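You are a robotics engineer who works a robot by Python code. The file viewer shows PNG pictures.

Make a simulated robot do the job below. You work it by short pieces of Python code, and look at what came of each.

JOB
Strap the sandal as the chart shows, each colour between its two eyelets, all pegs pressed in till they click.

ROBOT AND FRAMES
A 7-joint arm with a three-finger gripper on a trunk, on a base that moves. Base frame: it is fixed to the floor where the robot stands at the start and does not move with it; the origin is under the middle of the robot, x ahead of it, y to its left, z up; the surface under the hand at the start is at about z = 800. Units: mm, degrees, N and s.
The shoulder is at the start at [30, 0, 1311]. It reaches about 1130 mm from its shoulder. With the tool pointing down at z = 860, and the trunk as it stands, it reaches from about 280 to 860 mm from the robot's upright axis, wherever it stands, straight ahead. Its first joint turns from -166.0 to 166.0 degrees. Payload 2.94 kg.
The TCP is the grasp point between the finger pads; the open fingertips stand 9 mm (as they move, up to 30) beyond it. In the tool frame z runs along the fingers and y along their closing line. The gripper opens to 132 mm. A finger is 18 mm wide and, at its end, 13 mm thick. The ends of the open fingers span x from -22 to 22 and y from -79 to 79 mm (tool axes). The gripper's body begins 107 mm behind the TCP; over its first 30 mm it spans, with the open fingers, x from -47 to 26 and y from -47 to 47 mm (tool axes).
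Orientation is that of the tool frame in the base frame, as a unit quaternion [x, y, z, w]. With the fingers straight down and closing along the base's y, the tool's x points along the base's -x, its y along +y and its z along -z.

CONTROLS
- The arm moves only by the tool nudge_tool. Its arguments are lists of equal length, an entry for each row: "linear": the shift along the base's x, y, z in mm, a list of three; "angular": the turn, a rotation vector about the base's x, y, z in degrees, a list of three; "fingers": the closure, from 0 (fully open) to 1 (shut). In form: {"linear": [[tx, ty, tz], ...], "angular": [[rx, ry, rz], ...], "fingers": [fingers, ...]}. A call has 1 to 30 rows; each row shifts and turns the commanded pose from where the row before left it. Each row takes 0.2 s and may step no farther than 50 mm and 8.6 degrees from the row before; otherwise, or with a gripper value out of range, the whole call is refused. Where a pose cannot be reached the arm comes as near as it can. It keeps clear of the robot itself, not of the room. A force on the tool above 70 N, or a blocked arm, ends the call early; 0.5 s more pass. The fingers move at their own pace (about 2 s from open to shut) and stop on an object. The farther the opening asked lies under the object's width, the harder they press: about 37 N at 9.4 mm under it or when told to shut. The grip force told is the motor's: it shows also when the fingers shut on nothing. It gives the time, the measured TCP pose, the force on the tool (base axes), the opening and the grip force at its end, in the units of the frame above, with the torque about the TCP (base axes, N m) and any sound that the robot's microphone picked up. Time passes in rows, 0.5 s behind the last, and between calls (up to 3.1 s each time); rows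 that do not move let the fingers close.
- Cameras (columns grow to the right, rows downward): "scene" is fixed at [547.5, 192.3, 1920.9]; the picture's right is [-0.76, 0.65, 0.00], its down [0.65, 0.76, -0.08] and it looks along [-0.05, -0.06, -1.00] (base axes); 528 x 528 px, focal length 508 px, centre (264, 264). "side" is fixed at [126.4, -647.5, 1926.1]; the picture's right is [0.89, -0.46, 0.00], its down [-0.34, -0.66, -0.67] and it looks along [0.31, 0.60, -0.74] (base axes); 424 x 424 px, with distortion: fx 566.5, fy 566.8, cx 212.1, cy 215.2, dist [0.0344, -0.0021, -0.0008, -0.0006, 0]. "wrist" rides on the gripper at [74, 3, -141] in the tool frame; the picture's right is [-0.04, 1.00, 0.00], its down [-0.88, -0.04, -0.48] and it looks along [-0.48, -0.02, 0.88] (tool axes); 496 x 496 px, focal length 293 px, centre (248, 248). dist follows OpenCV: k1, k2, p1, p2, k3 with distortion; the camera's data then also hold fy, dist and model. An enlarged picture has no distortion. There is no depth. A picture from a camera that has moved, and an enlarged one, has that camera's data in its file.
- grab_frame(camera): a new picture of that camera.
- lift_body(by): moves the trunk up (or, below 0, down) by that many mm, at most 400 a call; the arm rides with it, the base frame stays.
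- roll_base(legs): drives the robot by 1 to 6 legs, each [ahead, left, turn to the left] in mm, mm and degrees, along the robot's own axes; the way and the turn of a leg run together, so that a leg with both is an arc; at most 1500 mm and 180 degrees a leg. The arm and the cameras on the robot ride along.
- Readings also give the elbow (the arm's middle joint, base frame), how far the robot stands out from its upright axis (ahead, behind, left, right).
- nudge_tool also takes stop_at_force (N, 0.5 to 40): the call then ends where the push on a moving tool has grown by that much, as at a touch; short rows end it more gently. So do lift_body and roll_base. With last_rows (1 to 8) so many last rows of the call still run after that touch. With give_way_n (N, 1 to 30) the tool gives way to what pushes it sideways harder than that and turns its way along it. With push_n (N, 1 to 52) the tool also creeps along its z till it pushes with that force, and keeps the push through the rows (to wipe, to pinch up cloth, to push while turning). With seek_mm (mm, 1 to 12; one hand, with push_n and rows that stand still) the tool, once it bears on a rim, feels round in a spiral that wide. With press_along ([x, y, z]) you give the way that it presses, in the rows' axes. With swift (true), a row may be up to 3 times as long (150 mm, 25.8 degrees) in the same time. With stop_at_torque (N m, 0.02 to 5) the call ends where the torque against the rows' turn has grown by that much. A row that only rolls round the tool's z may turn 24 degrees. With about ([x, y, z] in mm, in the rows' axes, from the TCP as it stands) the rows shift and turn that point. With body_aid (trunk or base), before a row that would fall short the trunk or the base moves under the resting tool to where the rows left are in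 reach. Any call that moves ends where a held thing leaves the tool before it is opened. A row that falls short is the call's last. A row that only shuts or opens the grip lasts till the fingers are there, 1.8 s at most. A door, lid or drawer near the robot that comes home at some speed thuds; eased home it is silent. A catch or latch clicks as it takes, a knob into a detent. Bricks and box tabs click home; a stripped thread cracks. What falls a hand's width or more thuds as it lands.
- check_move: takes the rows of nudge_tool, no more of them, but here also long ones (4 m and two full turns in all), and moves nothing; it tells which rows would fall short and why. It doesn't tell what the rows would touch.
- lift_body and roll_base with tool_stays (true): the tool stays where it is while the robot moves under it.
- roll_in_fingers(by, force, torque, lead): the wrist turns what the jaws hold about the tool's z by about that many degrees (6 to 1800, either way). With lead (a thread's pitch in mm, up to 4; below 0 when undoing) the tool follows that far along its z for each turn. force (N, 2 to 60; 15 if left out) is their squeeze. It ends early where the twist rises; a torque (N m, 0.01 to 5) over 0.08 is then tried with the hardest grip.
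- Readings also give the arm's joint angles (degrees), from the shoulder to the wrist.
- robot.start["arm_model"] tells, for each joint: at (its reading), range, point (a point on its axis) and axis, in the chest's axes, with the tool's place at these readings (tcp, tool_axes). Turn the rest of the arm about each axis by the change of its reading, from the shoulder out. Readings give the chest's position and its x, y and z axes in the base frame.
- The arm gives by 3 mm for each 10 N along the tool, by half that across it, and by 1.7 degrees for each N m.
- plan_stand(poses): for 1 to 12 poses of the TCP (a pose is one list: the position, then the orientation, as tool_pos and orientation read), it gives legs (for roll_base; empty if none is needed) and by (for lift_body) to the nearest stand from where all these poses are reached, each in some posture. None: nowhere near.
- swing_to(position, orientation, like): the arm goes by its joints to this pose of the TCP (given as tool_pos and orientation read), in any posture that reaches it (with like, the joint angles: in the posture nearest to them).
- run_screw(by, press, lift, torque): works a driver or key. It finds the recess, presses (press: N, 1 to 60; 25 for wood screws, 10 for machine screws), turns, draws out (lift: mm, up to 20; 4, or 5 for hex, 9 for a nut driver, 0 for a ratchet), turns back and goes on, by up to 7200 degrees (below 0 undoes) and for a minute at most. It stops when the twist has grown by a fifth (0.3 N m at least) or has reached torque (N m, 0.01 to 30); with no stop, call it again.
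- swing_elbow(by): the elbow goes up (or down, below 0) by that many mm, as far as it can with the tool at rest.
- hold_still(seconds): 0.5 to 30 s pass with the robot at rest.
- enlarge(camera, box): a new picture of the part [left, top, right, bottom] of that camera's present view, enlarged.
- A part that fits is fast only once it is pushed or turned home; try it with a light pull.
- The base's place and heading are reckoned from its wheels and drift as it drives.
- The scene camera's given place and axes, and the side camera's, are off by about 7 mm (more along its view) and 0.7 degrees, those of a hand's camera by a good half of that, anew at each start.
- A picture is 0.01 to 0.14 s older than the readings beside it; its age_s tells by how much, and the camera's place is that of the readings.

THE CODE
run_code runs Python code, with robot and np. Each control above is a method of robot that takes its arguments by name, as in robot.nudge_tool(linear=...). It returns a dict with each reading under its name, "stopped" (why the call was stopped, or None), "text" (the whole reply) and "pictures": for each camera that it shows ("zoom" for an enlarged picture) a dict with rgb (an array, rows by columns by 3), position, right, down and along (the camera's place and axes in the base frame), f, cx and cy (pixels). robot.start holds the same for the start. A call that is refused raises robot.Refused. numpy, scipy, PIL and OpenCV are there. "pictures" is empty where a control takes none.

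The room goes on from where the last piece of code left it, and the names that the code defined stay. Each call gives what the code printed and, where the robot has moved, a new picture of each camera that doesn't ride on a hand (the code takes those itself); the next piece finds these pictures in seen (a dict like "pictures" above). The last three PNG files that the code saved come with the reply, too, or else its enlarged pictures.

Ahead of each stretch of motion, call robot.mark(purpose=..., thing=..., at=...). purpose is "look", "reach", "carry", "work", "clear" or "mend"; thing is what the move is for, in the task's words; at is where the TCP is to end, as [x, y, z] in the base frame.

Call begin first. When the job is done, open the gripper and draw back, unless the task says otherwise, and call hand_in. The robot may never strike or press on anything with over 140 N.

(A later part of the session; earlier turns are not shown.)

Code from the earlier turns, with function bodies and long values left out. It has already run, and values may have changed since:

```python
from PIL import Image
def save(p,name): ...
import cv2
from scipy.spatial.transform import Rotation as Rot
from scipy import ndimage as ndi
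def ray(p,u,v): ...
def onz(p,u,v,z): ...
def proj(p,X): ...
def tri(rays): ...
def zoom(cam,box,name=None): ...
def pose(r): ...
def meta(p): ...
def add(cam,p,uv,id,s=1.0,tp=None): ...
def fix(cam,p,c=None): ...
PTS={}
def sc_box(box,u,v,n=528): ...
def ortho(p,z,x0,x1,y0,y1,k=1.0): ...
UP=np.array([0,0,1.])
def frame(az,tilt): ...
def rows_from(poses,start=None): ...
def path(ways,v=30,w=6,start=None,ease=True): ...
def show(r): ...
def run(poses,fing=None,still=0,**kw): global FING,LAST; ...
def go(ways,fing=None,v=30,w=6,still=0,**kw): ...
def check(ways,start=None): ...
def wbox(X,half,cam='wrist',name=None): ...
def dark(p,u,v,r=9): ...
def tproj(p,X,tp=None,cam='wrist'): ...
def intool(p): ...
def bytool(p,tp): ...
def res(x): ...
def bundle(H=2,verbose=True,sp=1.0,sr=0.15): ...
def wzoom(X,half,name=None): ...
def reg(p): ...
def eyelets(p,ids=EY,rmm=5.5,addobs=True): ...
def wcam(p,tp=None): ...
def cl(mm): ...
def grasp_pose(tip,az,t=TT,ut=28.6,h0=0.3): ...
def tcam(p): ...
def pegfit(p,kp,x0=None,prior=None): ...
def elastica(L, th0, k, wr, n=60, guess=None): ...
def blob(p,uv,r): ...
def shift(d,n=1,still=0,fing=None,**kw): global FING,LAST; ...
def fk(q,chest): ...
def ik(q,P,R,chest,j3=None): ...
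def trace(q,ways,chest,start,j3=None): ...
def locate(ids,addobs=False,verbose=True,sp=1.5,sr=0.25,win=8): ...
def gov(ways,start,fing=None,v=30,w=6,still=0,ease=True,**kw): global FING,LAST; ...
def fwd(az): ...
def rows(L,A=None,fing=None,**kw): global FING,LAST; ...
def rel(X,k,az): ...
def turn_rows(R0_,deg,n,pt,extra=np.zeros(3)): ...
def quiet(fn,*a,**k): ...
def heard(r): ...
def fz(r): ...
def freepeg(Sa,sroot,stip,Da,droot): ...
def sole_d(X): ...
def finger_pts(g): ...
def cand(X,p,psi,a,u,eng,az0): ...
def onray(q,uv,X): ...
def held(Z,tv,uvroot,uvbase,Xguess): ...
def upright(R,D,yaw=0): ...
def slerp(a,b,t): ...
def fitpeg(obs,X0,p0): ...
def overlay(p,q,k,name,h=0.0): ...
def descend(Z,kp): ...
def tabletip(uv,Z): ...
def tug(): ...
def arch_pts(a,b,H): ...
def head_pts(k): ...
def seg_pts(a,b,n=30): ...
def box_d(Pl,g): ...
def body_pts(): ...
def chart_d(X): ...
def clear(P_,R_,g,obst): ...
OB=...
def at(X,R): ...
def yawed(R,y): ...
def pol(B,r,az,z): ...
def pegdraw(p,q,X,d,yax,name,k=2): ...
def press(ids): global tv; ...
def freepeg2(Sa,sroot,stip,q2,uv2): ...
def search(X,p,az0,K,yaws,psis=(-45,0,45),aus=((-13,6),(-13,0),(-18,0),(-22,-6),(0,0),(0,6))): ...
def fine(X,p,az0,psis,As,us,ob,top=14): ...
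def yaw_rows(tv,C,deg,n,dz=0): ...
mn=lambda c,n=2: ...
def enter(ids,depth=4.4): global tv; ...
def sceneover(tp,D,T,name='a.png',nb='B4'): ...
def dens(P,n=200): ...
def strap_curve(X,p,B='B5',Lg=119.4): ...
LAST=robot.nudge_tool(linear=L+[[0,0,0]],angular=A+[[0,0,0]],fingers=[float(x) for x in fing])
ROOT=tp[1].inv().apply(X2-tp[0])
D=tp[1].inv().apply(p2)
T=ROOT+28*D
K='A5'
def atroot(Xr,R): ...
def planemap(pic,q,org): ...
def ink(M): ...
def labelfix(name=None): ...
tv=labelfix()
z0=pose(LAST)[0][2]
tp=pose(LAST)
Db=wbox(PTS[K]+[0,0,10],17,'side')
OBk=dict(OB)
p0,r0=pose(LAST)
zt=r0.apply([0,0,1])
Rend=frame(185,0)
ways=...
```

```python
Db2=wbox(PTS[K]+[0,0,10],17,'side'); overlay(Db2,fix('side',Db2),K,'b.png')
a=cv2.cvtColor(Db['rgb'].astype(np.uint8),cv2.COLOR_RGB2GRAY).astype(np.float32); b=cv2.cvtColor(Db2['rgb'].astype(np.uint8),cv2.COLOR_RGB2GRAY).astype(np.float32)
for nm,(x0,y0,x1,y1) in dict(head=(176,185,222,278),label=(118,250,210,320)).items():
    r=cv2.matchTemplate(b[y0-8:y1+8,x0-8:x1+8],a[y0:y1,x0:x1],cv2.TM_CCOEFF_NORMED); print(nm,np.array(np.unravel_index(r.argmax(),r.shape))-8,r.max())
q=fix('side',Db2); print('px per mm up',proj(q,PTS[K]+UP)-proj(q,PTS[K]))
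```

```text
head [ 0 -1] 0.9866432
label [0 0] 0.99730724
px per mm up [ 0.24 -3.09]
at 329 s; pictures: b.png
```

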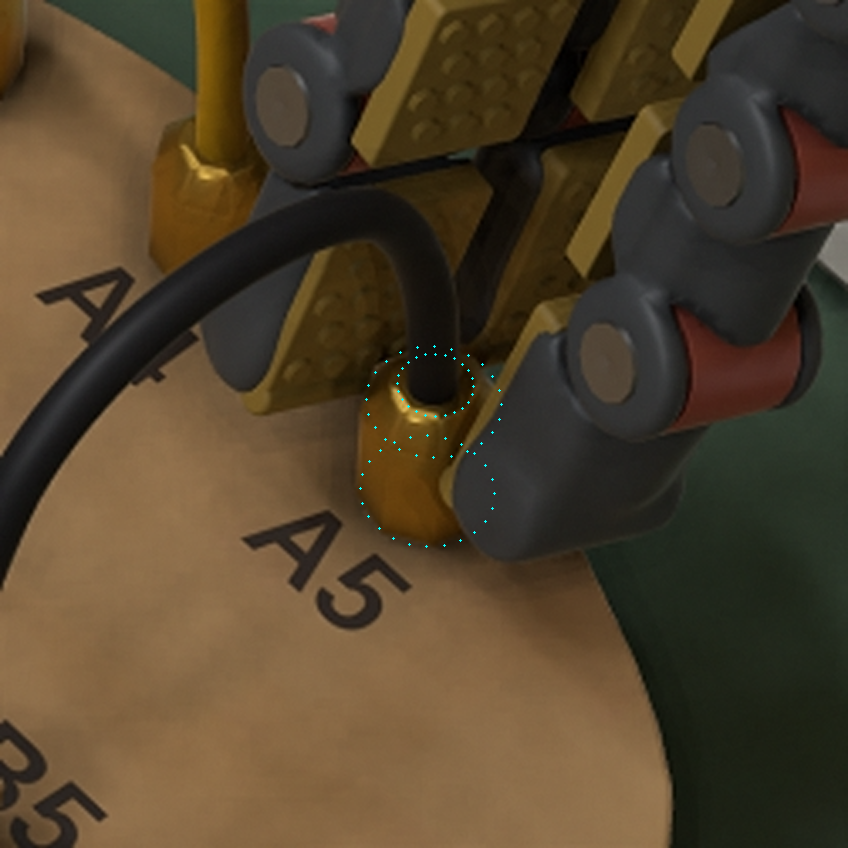

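```python
robot.mark(purpose='clear',thing='strapped sandal',at=[400,130,1080])
rows([[0,0,-0.6]],fing=cl(19))
p0,r0=pose(LAST); zt=r0.apply([0,0,1])
ways=[(p0-zt*38,r0),(p0-zt*38+[0,0,70],slerp(r0,Rend,0.3)),(np.array([510,50,1040.]),slerp(r0,Rend,0.8)),(np.array([400,130,1080.]),Rend)]
PP=path(ways,20,5); L,A=rows_from(PP)
fing=[cl(19) if P_[2]<985 else 0.0 for P_,_ in PP]; FING=0.0
LAST=robot.nudge_tool(linear=L,angular=A,fingers=[float(x) for x in fing]); show(LAST)
Sa=wbox(np.array([495,50,850.]),48,'scene','a.png')
Da=wbox(np.array([495,45,860.]),48,'side','b.png')
tiles=[]
for k in ['A1','A2','A3','A4','A5','B1','B2','B3','B4','B5']:
    Dk=wbox(PTS[k]+[0,0,8],17,'side'); q=fix('side',Dk); overlay(Dk,q,k,'t.png'); im=np.array(Image.open('t.png').convert('RGB')); u,v=(proj(q,PTS[k]+[0,0,8])*2).astype(int)
    t=np.ascontiguousarray(im[v-140:v+140,u-110:u+110]); cv2.putText(t,k,(4,22),cv2.FONT_HERSHEY_SIMPLEX,0.8,(255,255,255),2); tiles.append(t)
import os; os.remove('t.png')
Image.fromarray(np.vstack([np.hstack(tiles[:5]),np.hstack(tiles[5:])])).save('c.png')
```

```text
{'t': 330.1, 'stopped': None, 'tool_pos': [557.4, -9.2, 866.9], 'wrist_force': [-0.5, 0.5, 0.1], 'moment': [-0.01, 0.06, 0.0], 'opening': 19.3, 'gripper_force': 0.1, 'joint angles': [0.1, 54.2, -8.2, 66.5, -1.4, 88.7, -2.9]}
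   >> ["joints allow a turn about the tool's z of: [170.0, -170.0]"]
{'t': 335.1, 'stopped': None, 'tool_pos': [399.8, 130.5, 1079.5], 'wrist_force': [0.0, 0.6, 0.2], 'moment': [0.0, 0.0, 0.01], 'opening': 131.5, 'gripper_force': 0.1, 'joint angles': [-14.5, 14.4, -8.1, 98.9, -0.3, 74.7, 9.6]}
   >> ["joints allow a turn about the tool's z of: [160.0, -180.0]"]
at 335 s; pictures: scene, side, a.png, b.png, c.png
```

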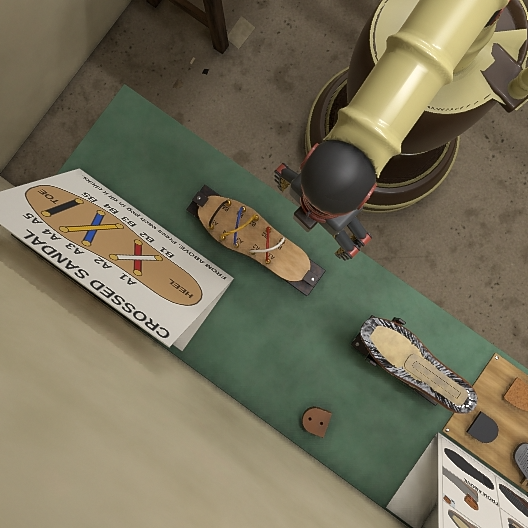

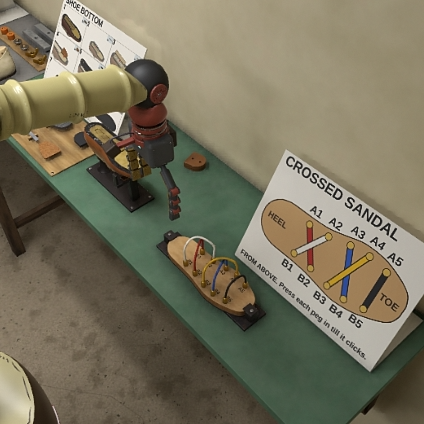

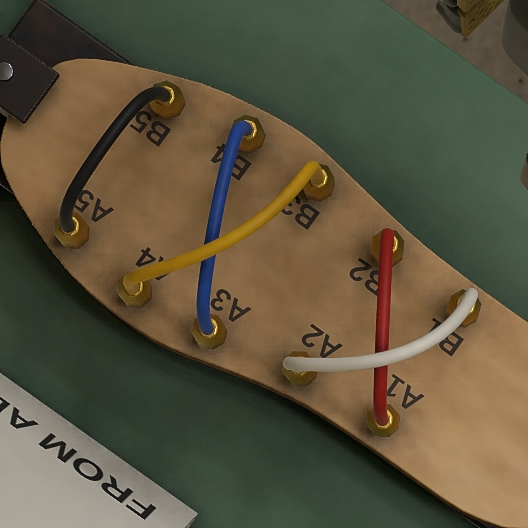

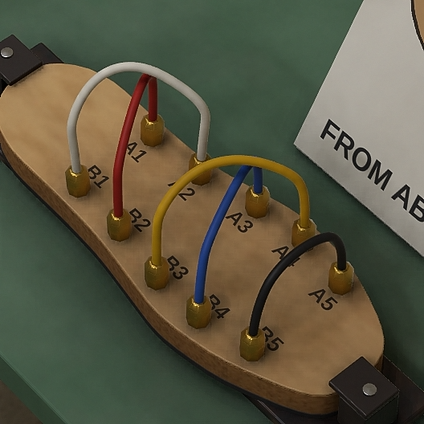

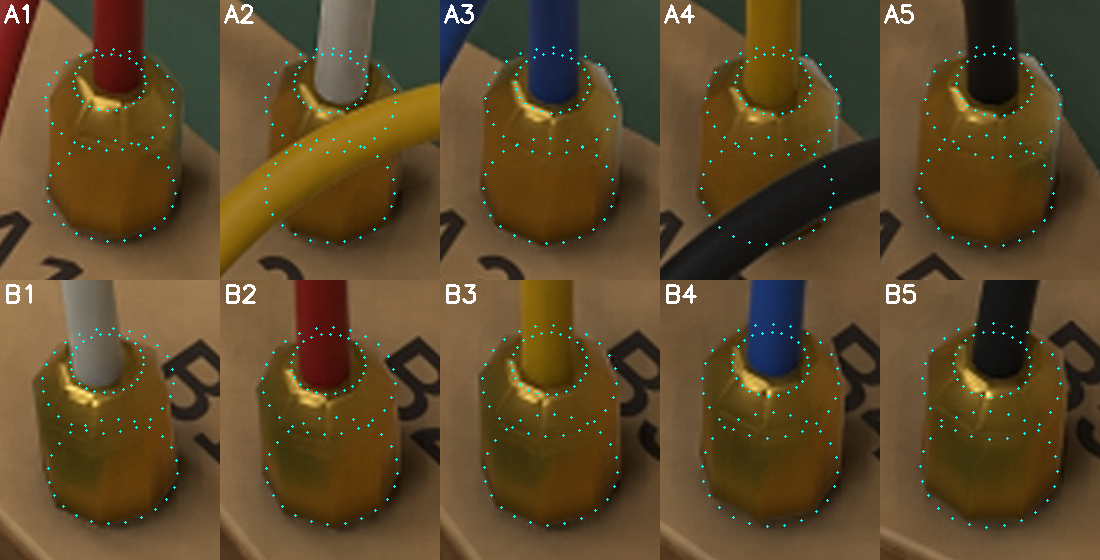

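```python
q45=fix('side',wbox(np.array([500,30,860.]),45,'side'))
print('empty eyelets as seen earlier: B5 (230,343) pred',proj(q45,PTS['B5']),' A5 (325.5,272) pred',proj(q45,PTS['A5']))
tiles=[]; tiles2=[]
for k in ['A1','A2','A3','A4','A5','B1','B2','B3','B4','B5']:
    Sk=wbox(PTS[k]+[0,0,8],22,'scene'); q=fix('scene',Sk)
    im=cv2.resize(np.ascontiguousarray(Sk['rgb']).astype(np.uint8),None,fx=2,fy=2,interpolation=cv2.INTER_CUBIC); a=np.linspace(0,2*np.pi,25)[:-1]
    for z,r in ((0,6.25),(17,3.5)):
        for uv in proj(q,PTS[k]+np.c_[r*np.cos(a),r*np.sin(a),0*a+z]): cv2.circle(im,(int(uv[0]*2),int(uv[1]*2)),1,(0,255,255),-1)
    u,v=(proj(q,PTS[k]+[0,0,8])*2).astype(int); t=np.ascontiguousarray(im[v-110:v+110,u-110:u+110]); cv2.putText(t,k,(4,22),cv2.FONT_HERSHEY_SIMPLEX,0.8,(255,255,255),2); tiles.append(t)
Image.fromarray(np.vstack([np.hstack(tiles[:5]),np.hstack(tiles[5:])])).save('a.png')
zoom('side',[240,145,424,329],'b.png')
Zw=wzoom(np.array([470,5,840.]),41,'c.png')
```

```text
empty eyelets as seen earlier: B5 (230,343) pred [230.49 343.07]  A5 (325.5,272) pred [325.78 271.74]
at 335 s; pictures: a.png, b.png, c.png
```

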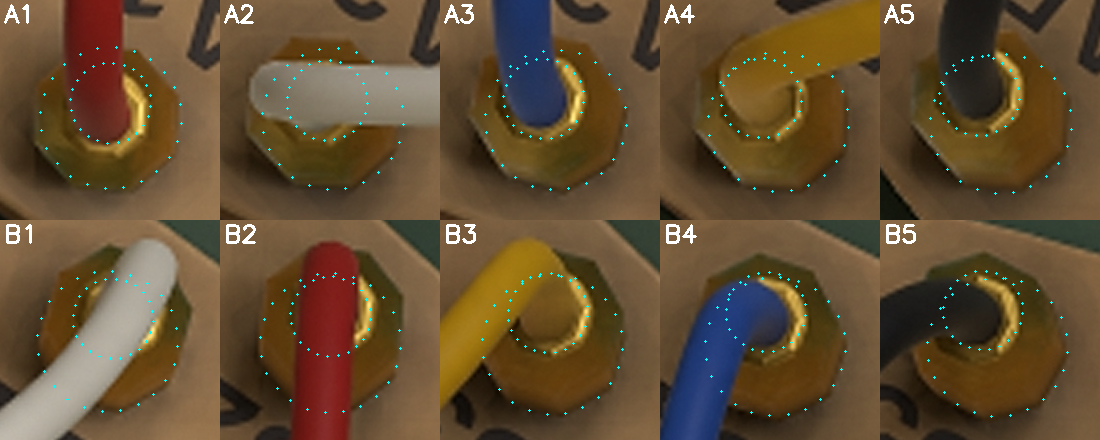

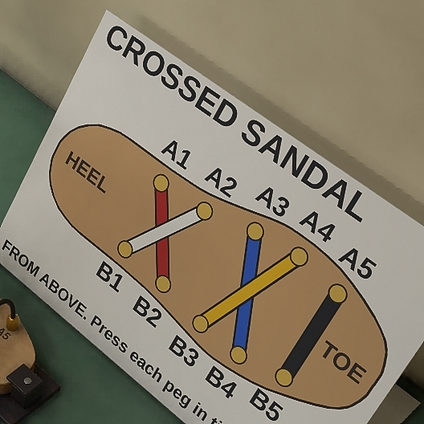

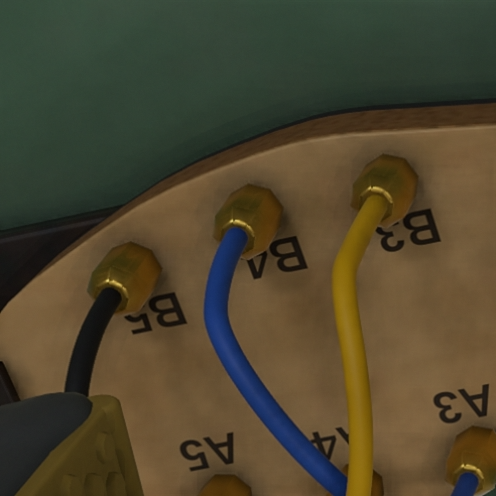

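```python
from scipy.spatial import ConvexHull
from scipy.optimize import minimize
KS=['A1','A2','A3','A4','A5','B1','B2','B3','B4','B5']
PIC={k:[(lambda p_,c: (p_,fix(c,p_)))(wbox(PTS[k]+[0,0,8],h,c),c) for c,h in (('scene',22),('side',17))] for k in KS}
def headpts(k,x,Lc=13.2,r=6.5):
    a=np.radians(x[5]+45*np.arange(8)); R=Rot.from_rotvec(np.radians([x[3],x[4],0]))
    P=np.concatenate([np.c_[rr*np.cos(a),rr*np.sin(a),0*a+z] for z,rr in ((0,r),(Lc,r),(17,3.9))])
    return PTS[k]+x[:3]+R.apply(P)
def outline(q,P,n=120):
    uv=proj(q,P); H=uv[ConvexHull(uv).vertices]; H=np.r_[H,H[:1]]; C=dens(H,n+1); t=np.diff(C,axis=0); t/=np.linalg.norm(t,axis=1)[:,None]
    return (C[1:]+C[:-1])/2,np.c_[t[:,1],-t[:,0]]
def feat(p_):
    im=cv2.GaussianBlur(p_['rgb'].astype(np.float32),(0,0),1.0); return (im[...,0]-im[...,2])/(im[...,0]+im[...,2]+10)
FE={k:[feat(p_) for p_,_ in PIC[k]] for k in KS}
def score(k,x):
    s=0; P=headpts(k,x)
    for (p_,q),F in zip(PIC[k],FE[k]):
        C,N=outline(q,P); g=lambda d: ndi.map_coordinates(F,[(C+d*N)[:,1]-.5,(C+d*N)[:,0]-.5],order=1)
        s+=np.clip(g(-1.5)-g(1.5),-0.05,0.3).mean()
    return -s+1e-4*(x[3]**2+x[4]**2)
FIT={}; tiles=[]
for k in KS:
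    best=min((minimize(lambda x:score(k,x),np.array([0,0,h,0,0,ro]),method='Powell',options=dict(xtol=0.02,ftol=1e-4)) for ro in (0,15,30) for h in (0.,1.)),key=lambda r:r.fun)
    FIT[k]=best.x; print(k,np.round(best.x,2),round(best.fun,3))
    p_,q=PIC[k][1]; im=cv2.resize(np.ascontiguousarray(p_['rgb']).astype(np.uint8),None,fx=2,fy=2,interpolation=cv2.INTER_CUBIC)
    for uv in outline(q,headpts(k,best.x),50)[0]: cv2.circle(im,(int(uv[0]*2),int(uv[1]*2)),1,(0,255,255),-1)
    u,v=(proj(q,PTS[k]+[0,0,8])*2).astype(int); t=np.ascontiguousarray(im[v-140:v+140,u-110:u+110]); cv2.putText(t,k,(4,22),cv2.FONT_HERSHEY_SIMPLEX,0.8,(255,255,255),2); tiles.append(t)
Image.fromarray(np.vstack([np.hstack(tiles[:5]),np.hstack(tiles[5:])])).save('a.png')
zoom('side',[196,268,236,308],'b.png')
```

```text
A1 [ 0.3   0.15  0.13 -1.55  2.6  25.02] -0.312
A2 [ 0.14 -0.06  0.17  0.9   2.29 25.97] -0.243
A3 [-0.   -0.    0.09  0.32  0.24 11.97] -0.294
A4 [-0.22 -0.05 -0.24 -0.69 -0.27 25.21] -0.215
A5 [-0.36  0.03  0.85  0.34  0.43 23.69] -0.271
B1 [-0.26  0.18  0.14  0.28 -1.6  10.18] -0.274
B2 [-0.15 -0.06  0.28  0.63 -0.91 20.75] -0.283
B3 [-0.14  0.08  0.28  0.06  1.06 10.73] -0.257
B4 [ 0.23  0.29  0.59 -0.86  2.59  7.67] -0.253
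B5 [ 0.19  0.1   0.51 -1.65  2.89 43.14] -0.262
at 335 s; pictures: a.png, b.png
```

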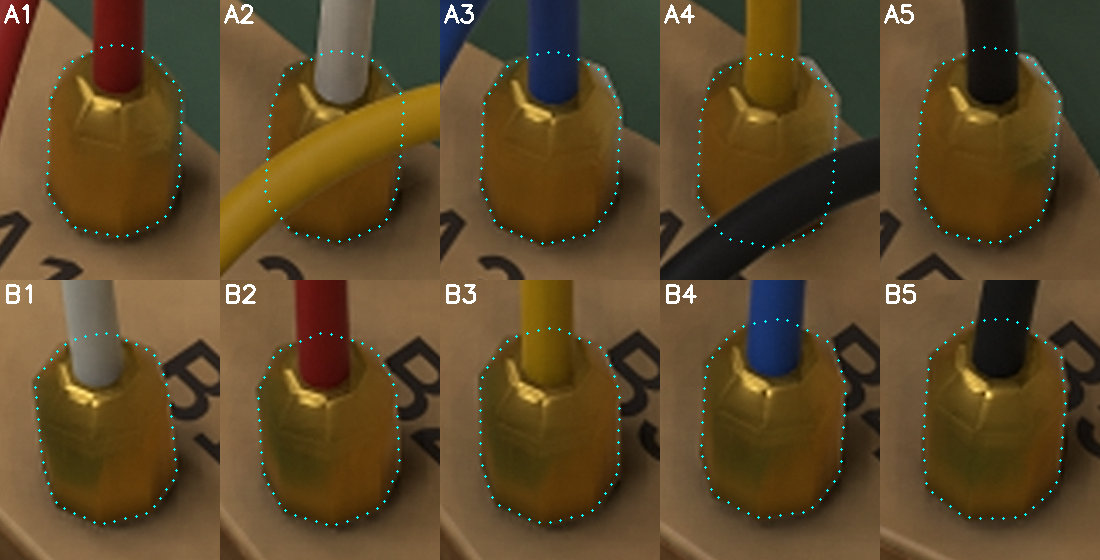

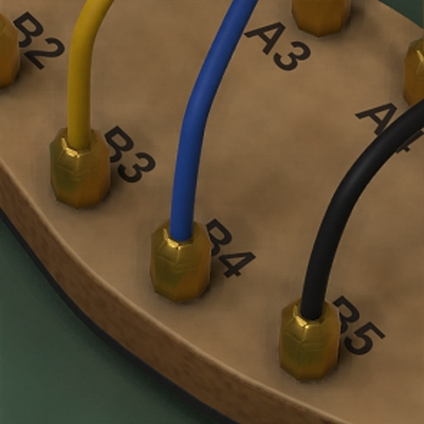

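Request:
hand_in()

```text
Handed in.
```

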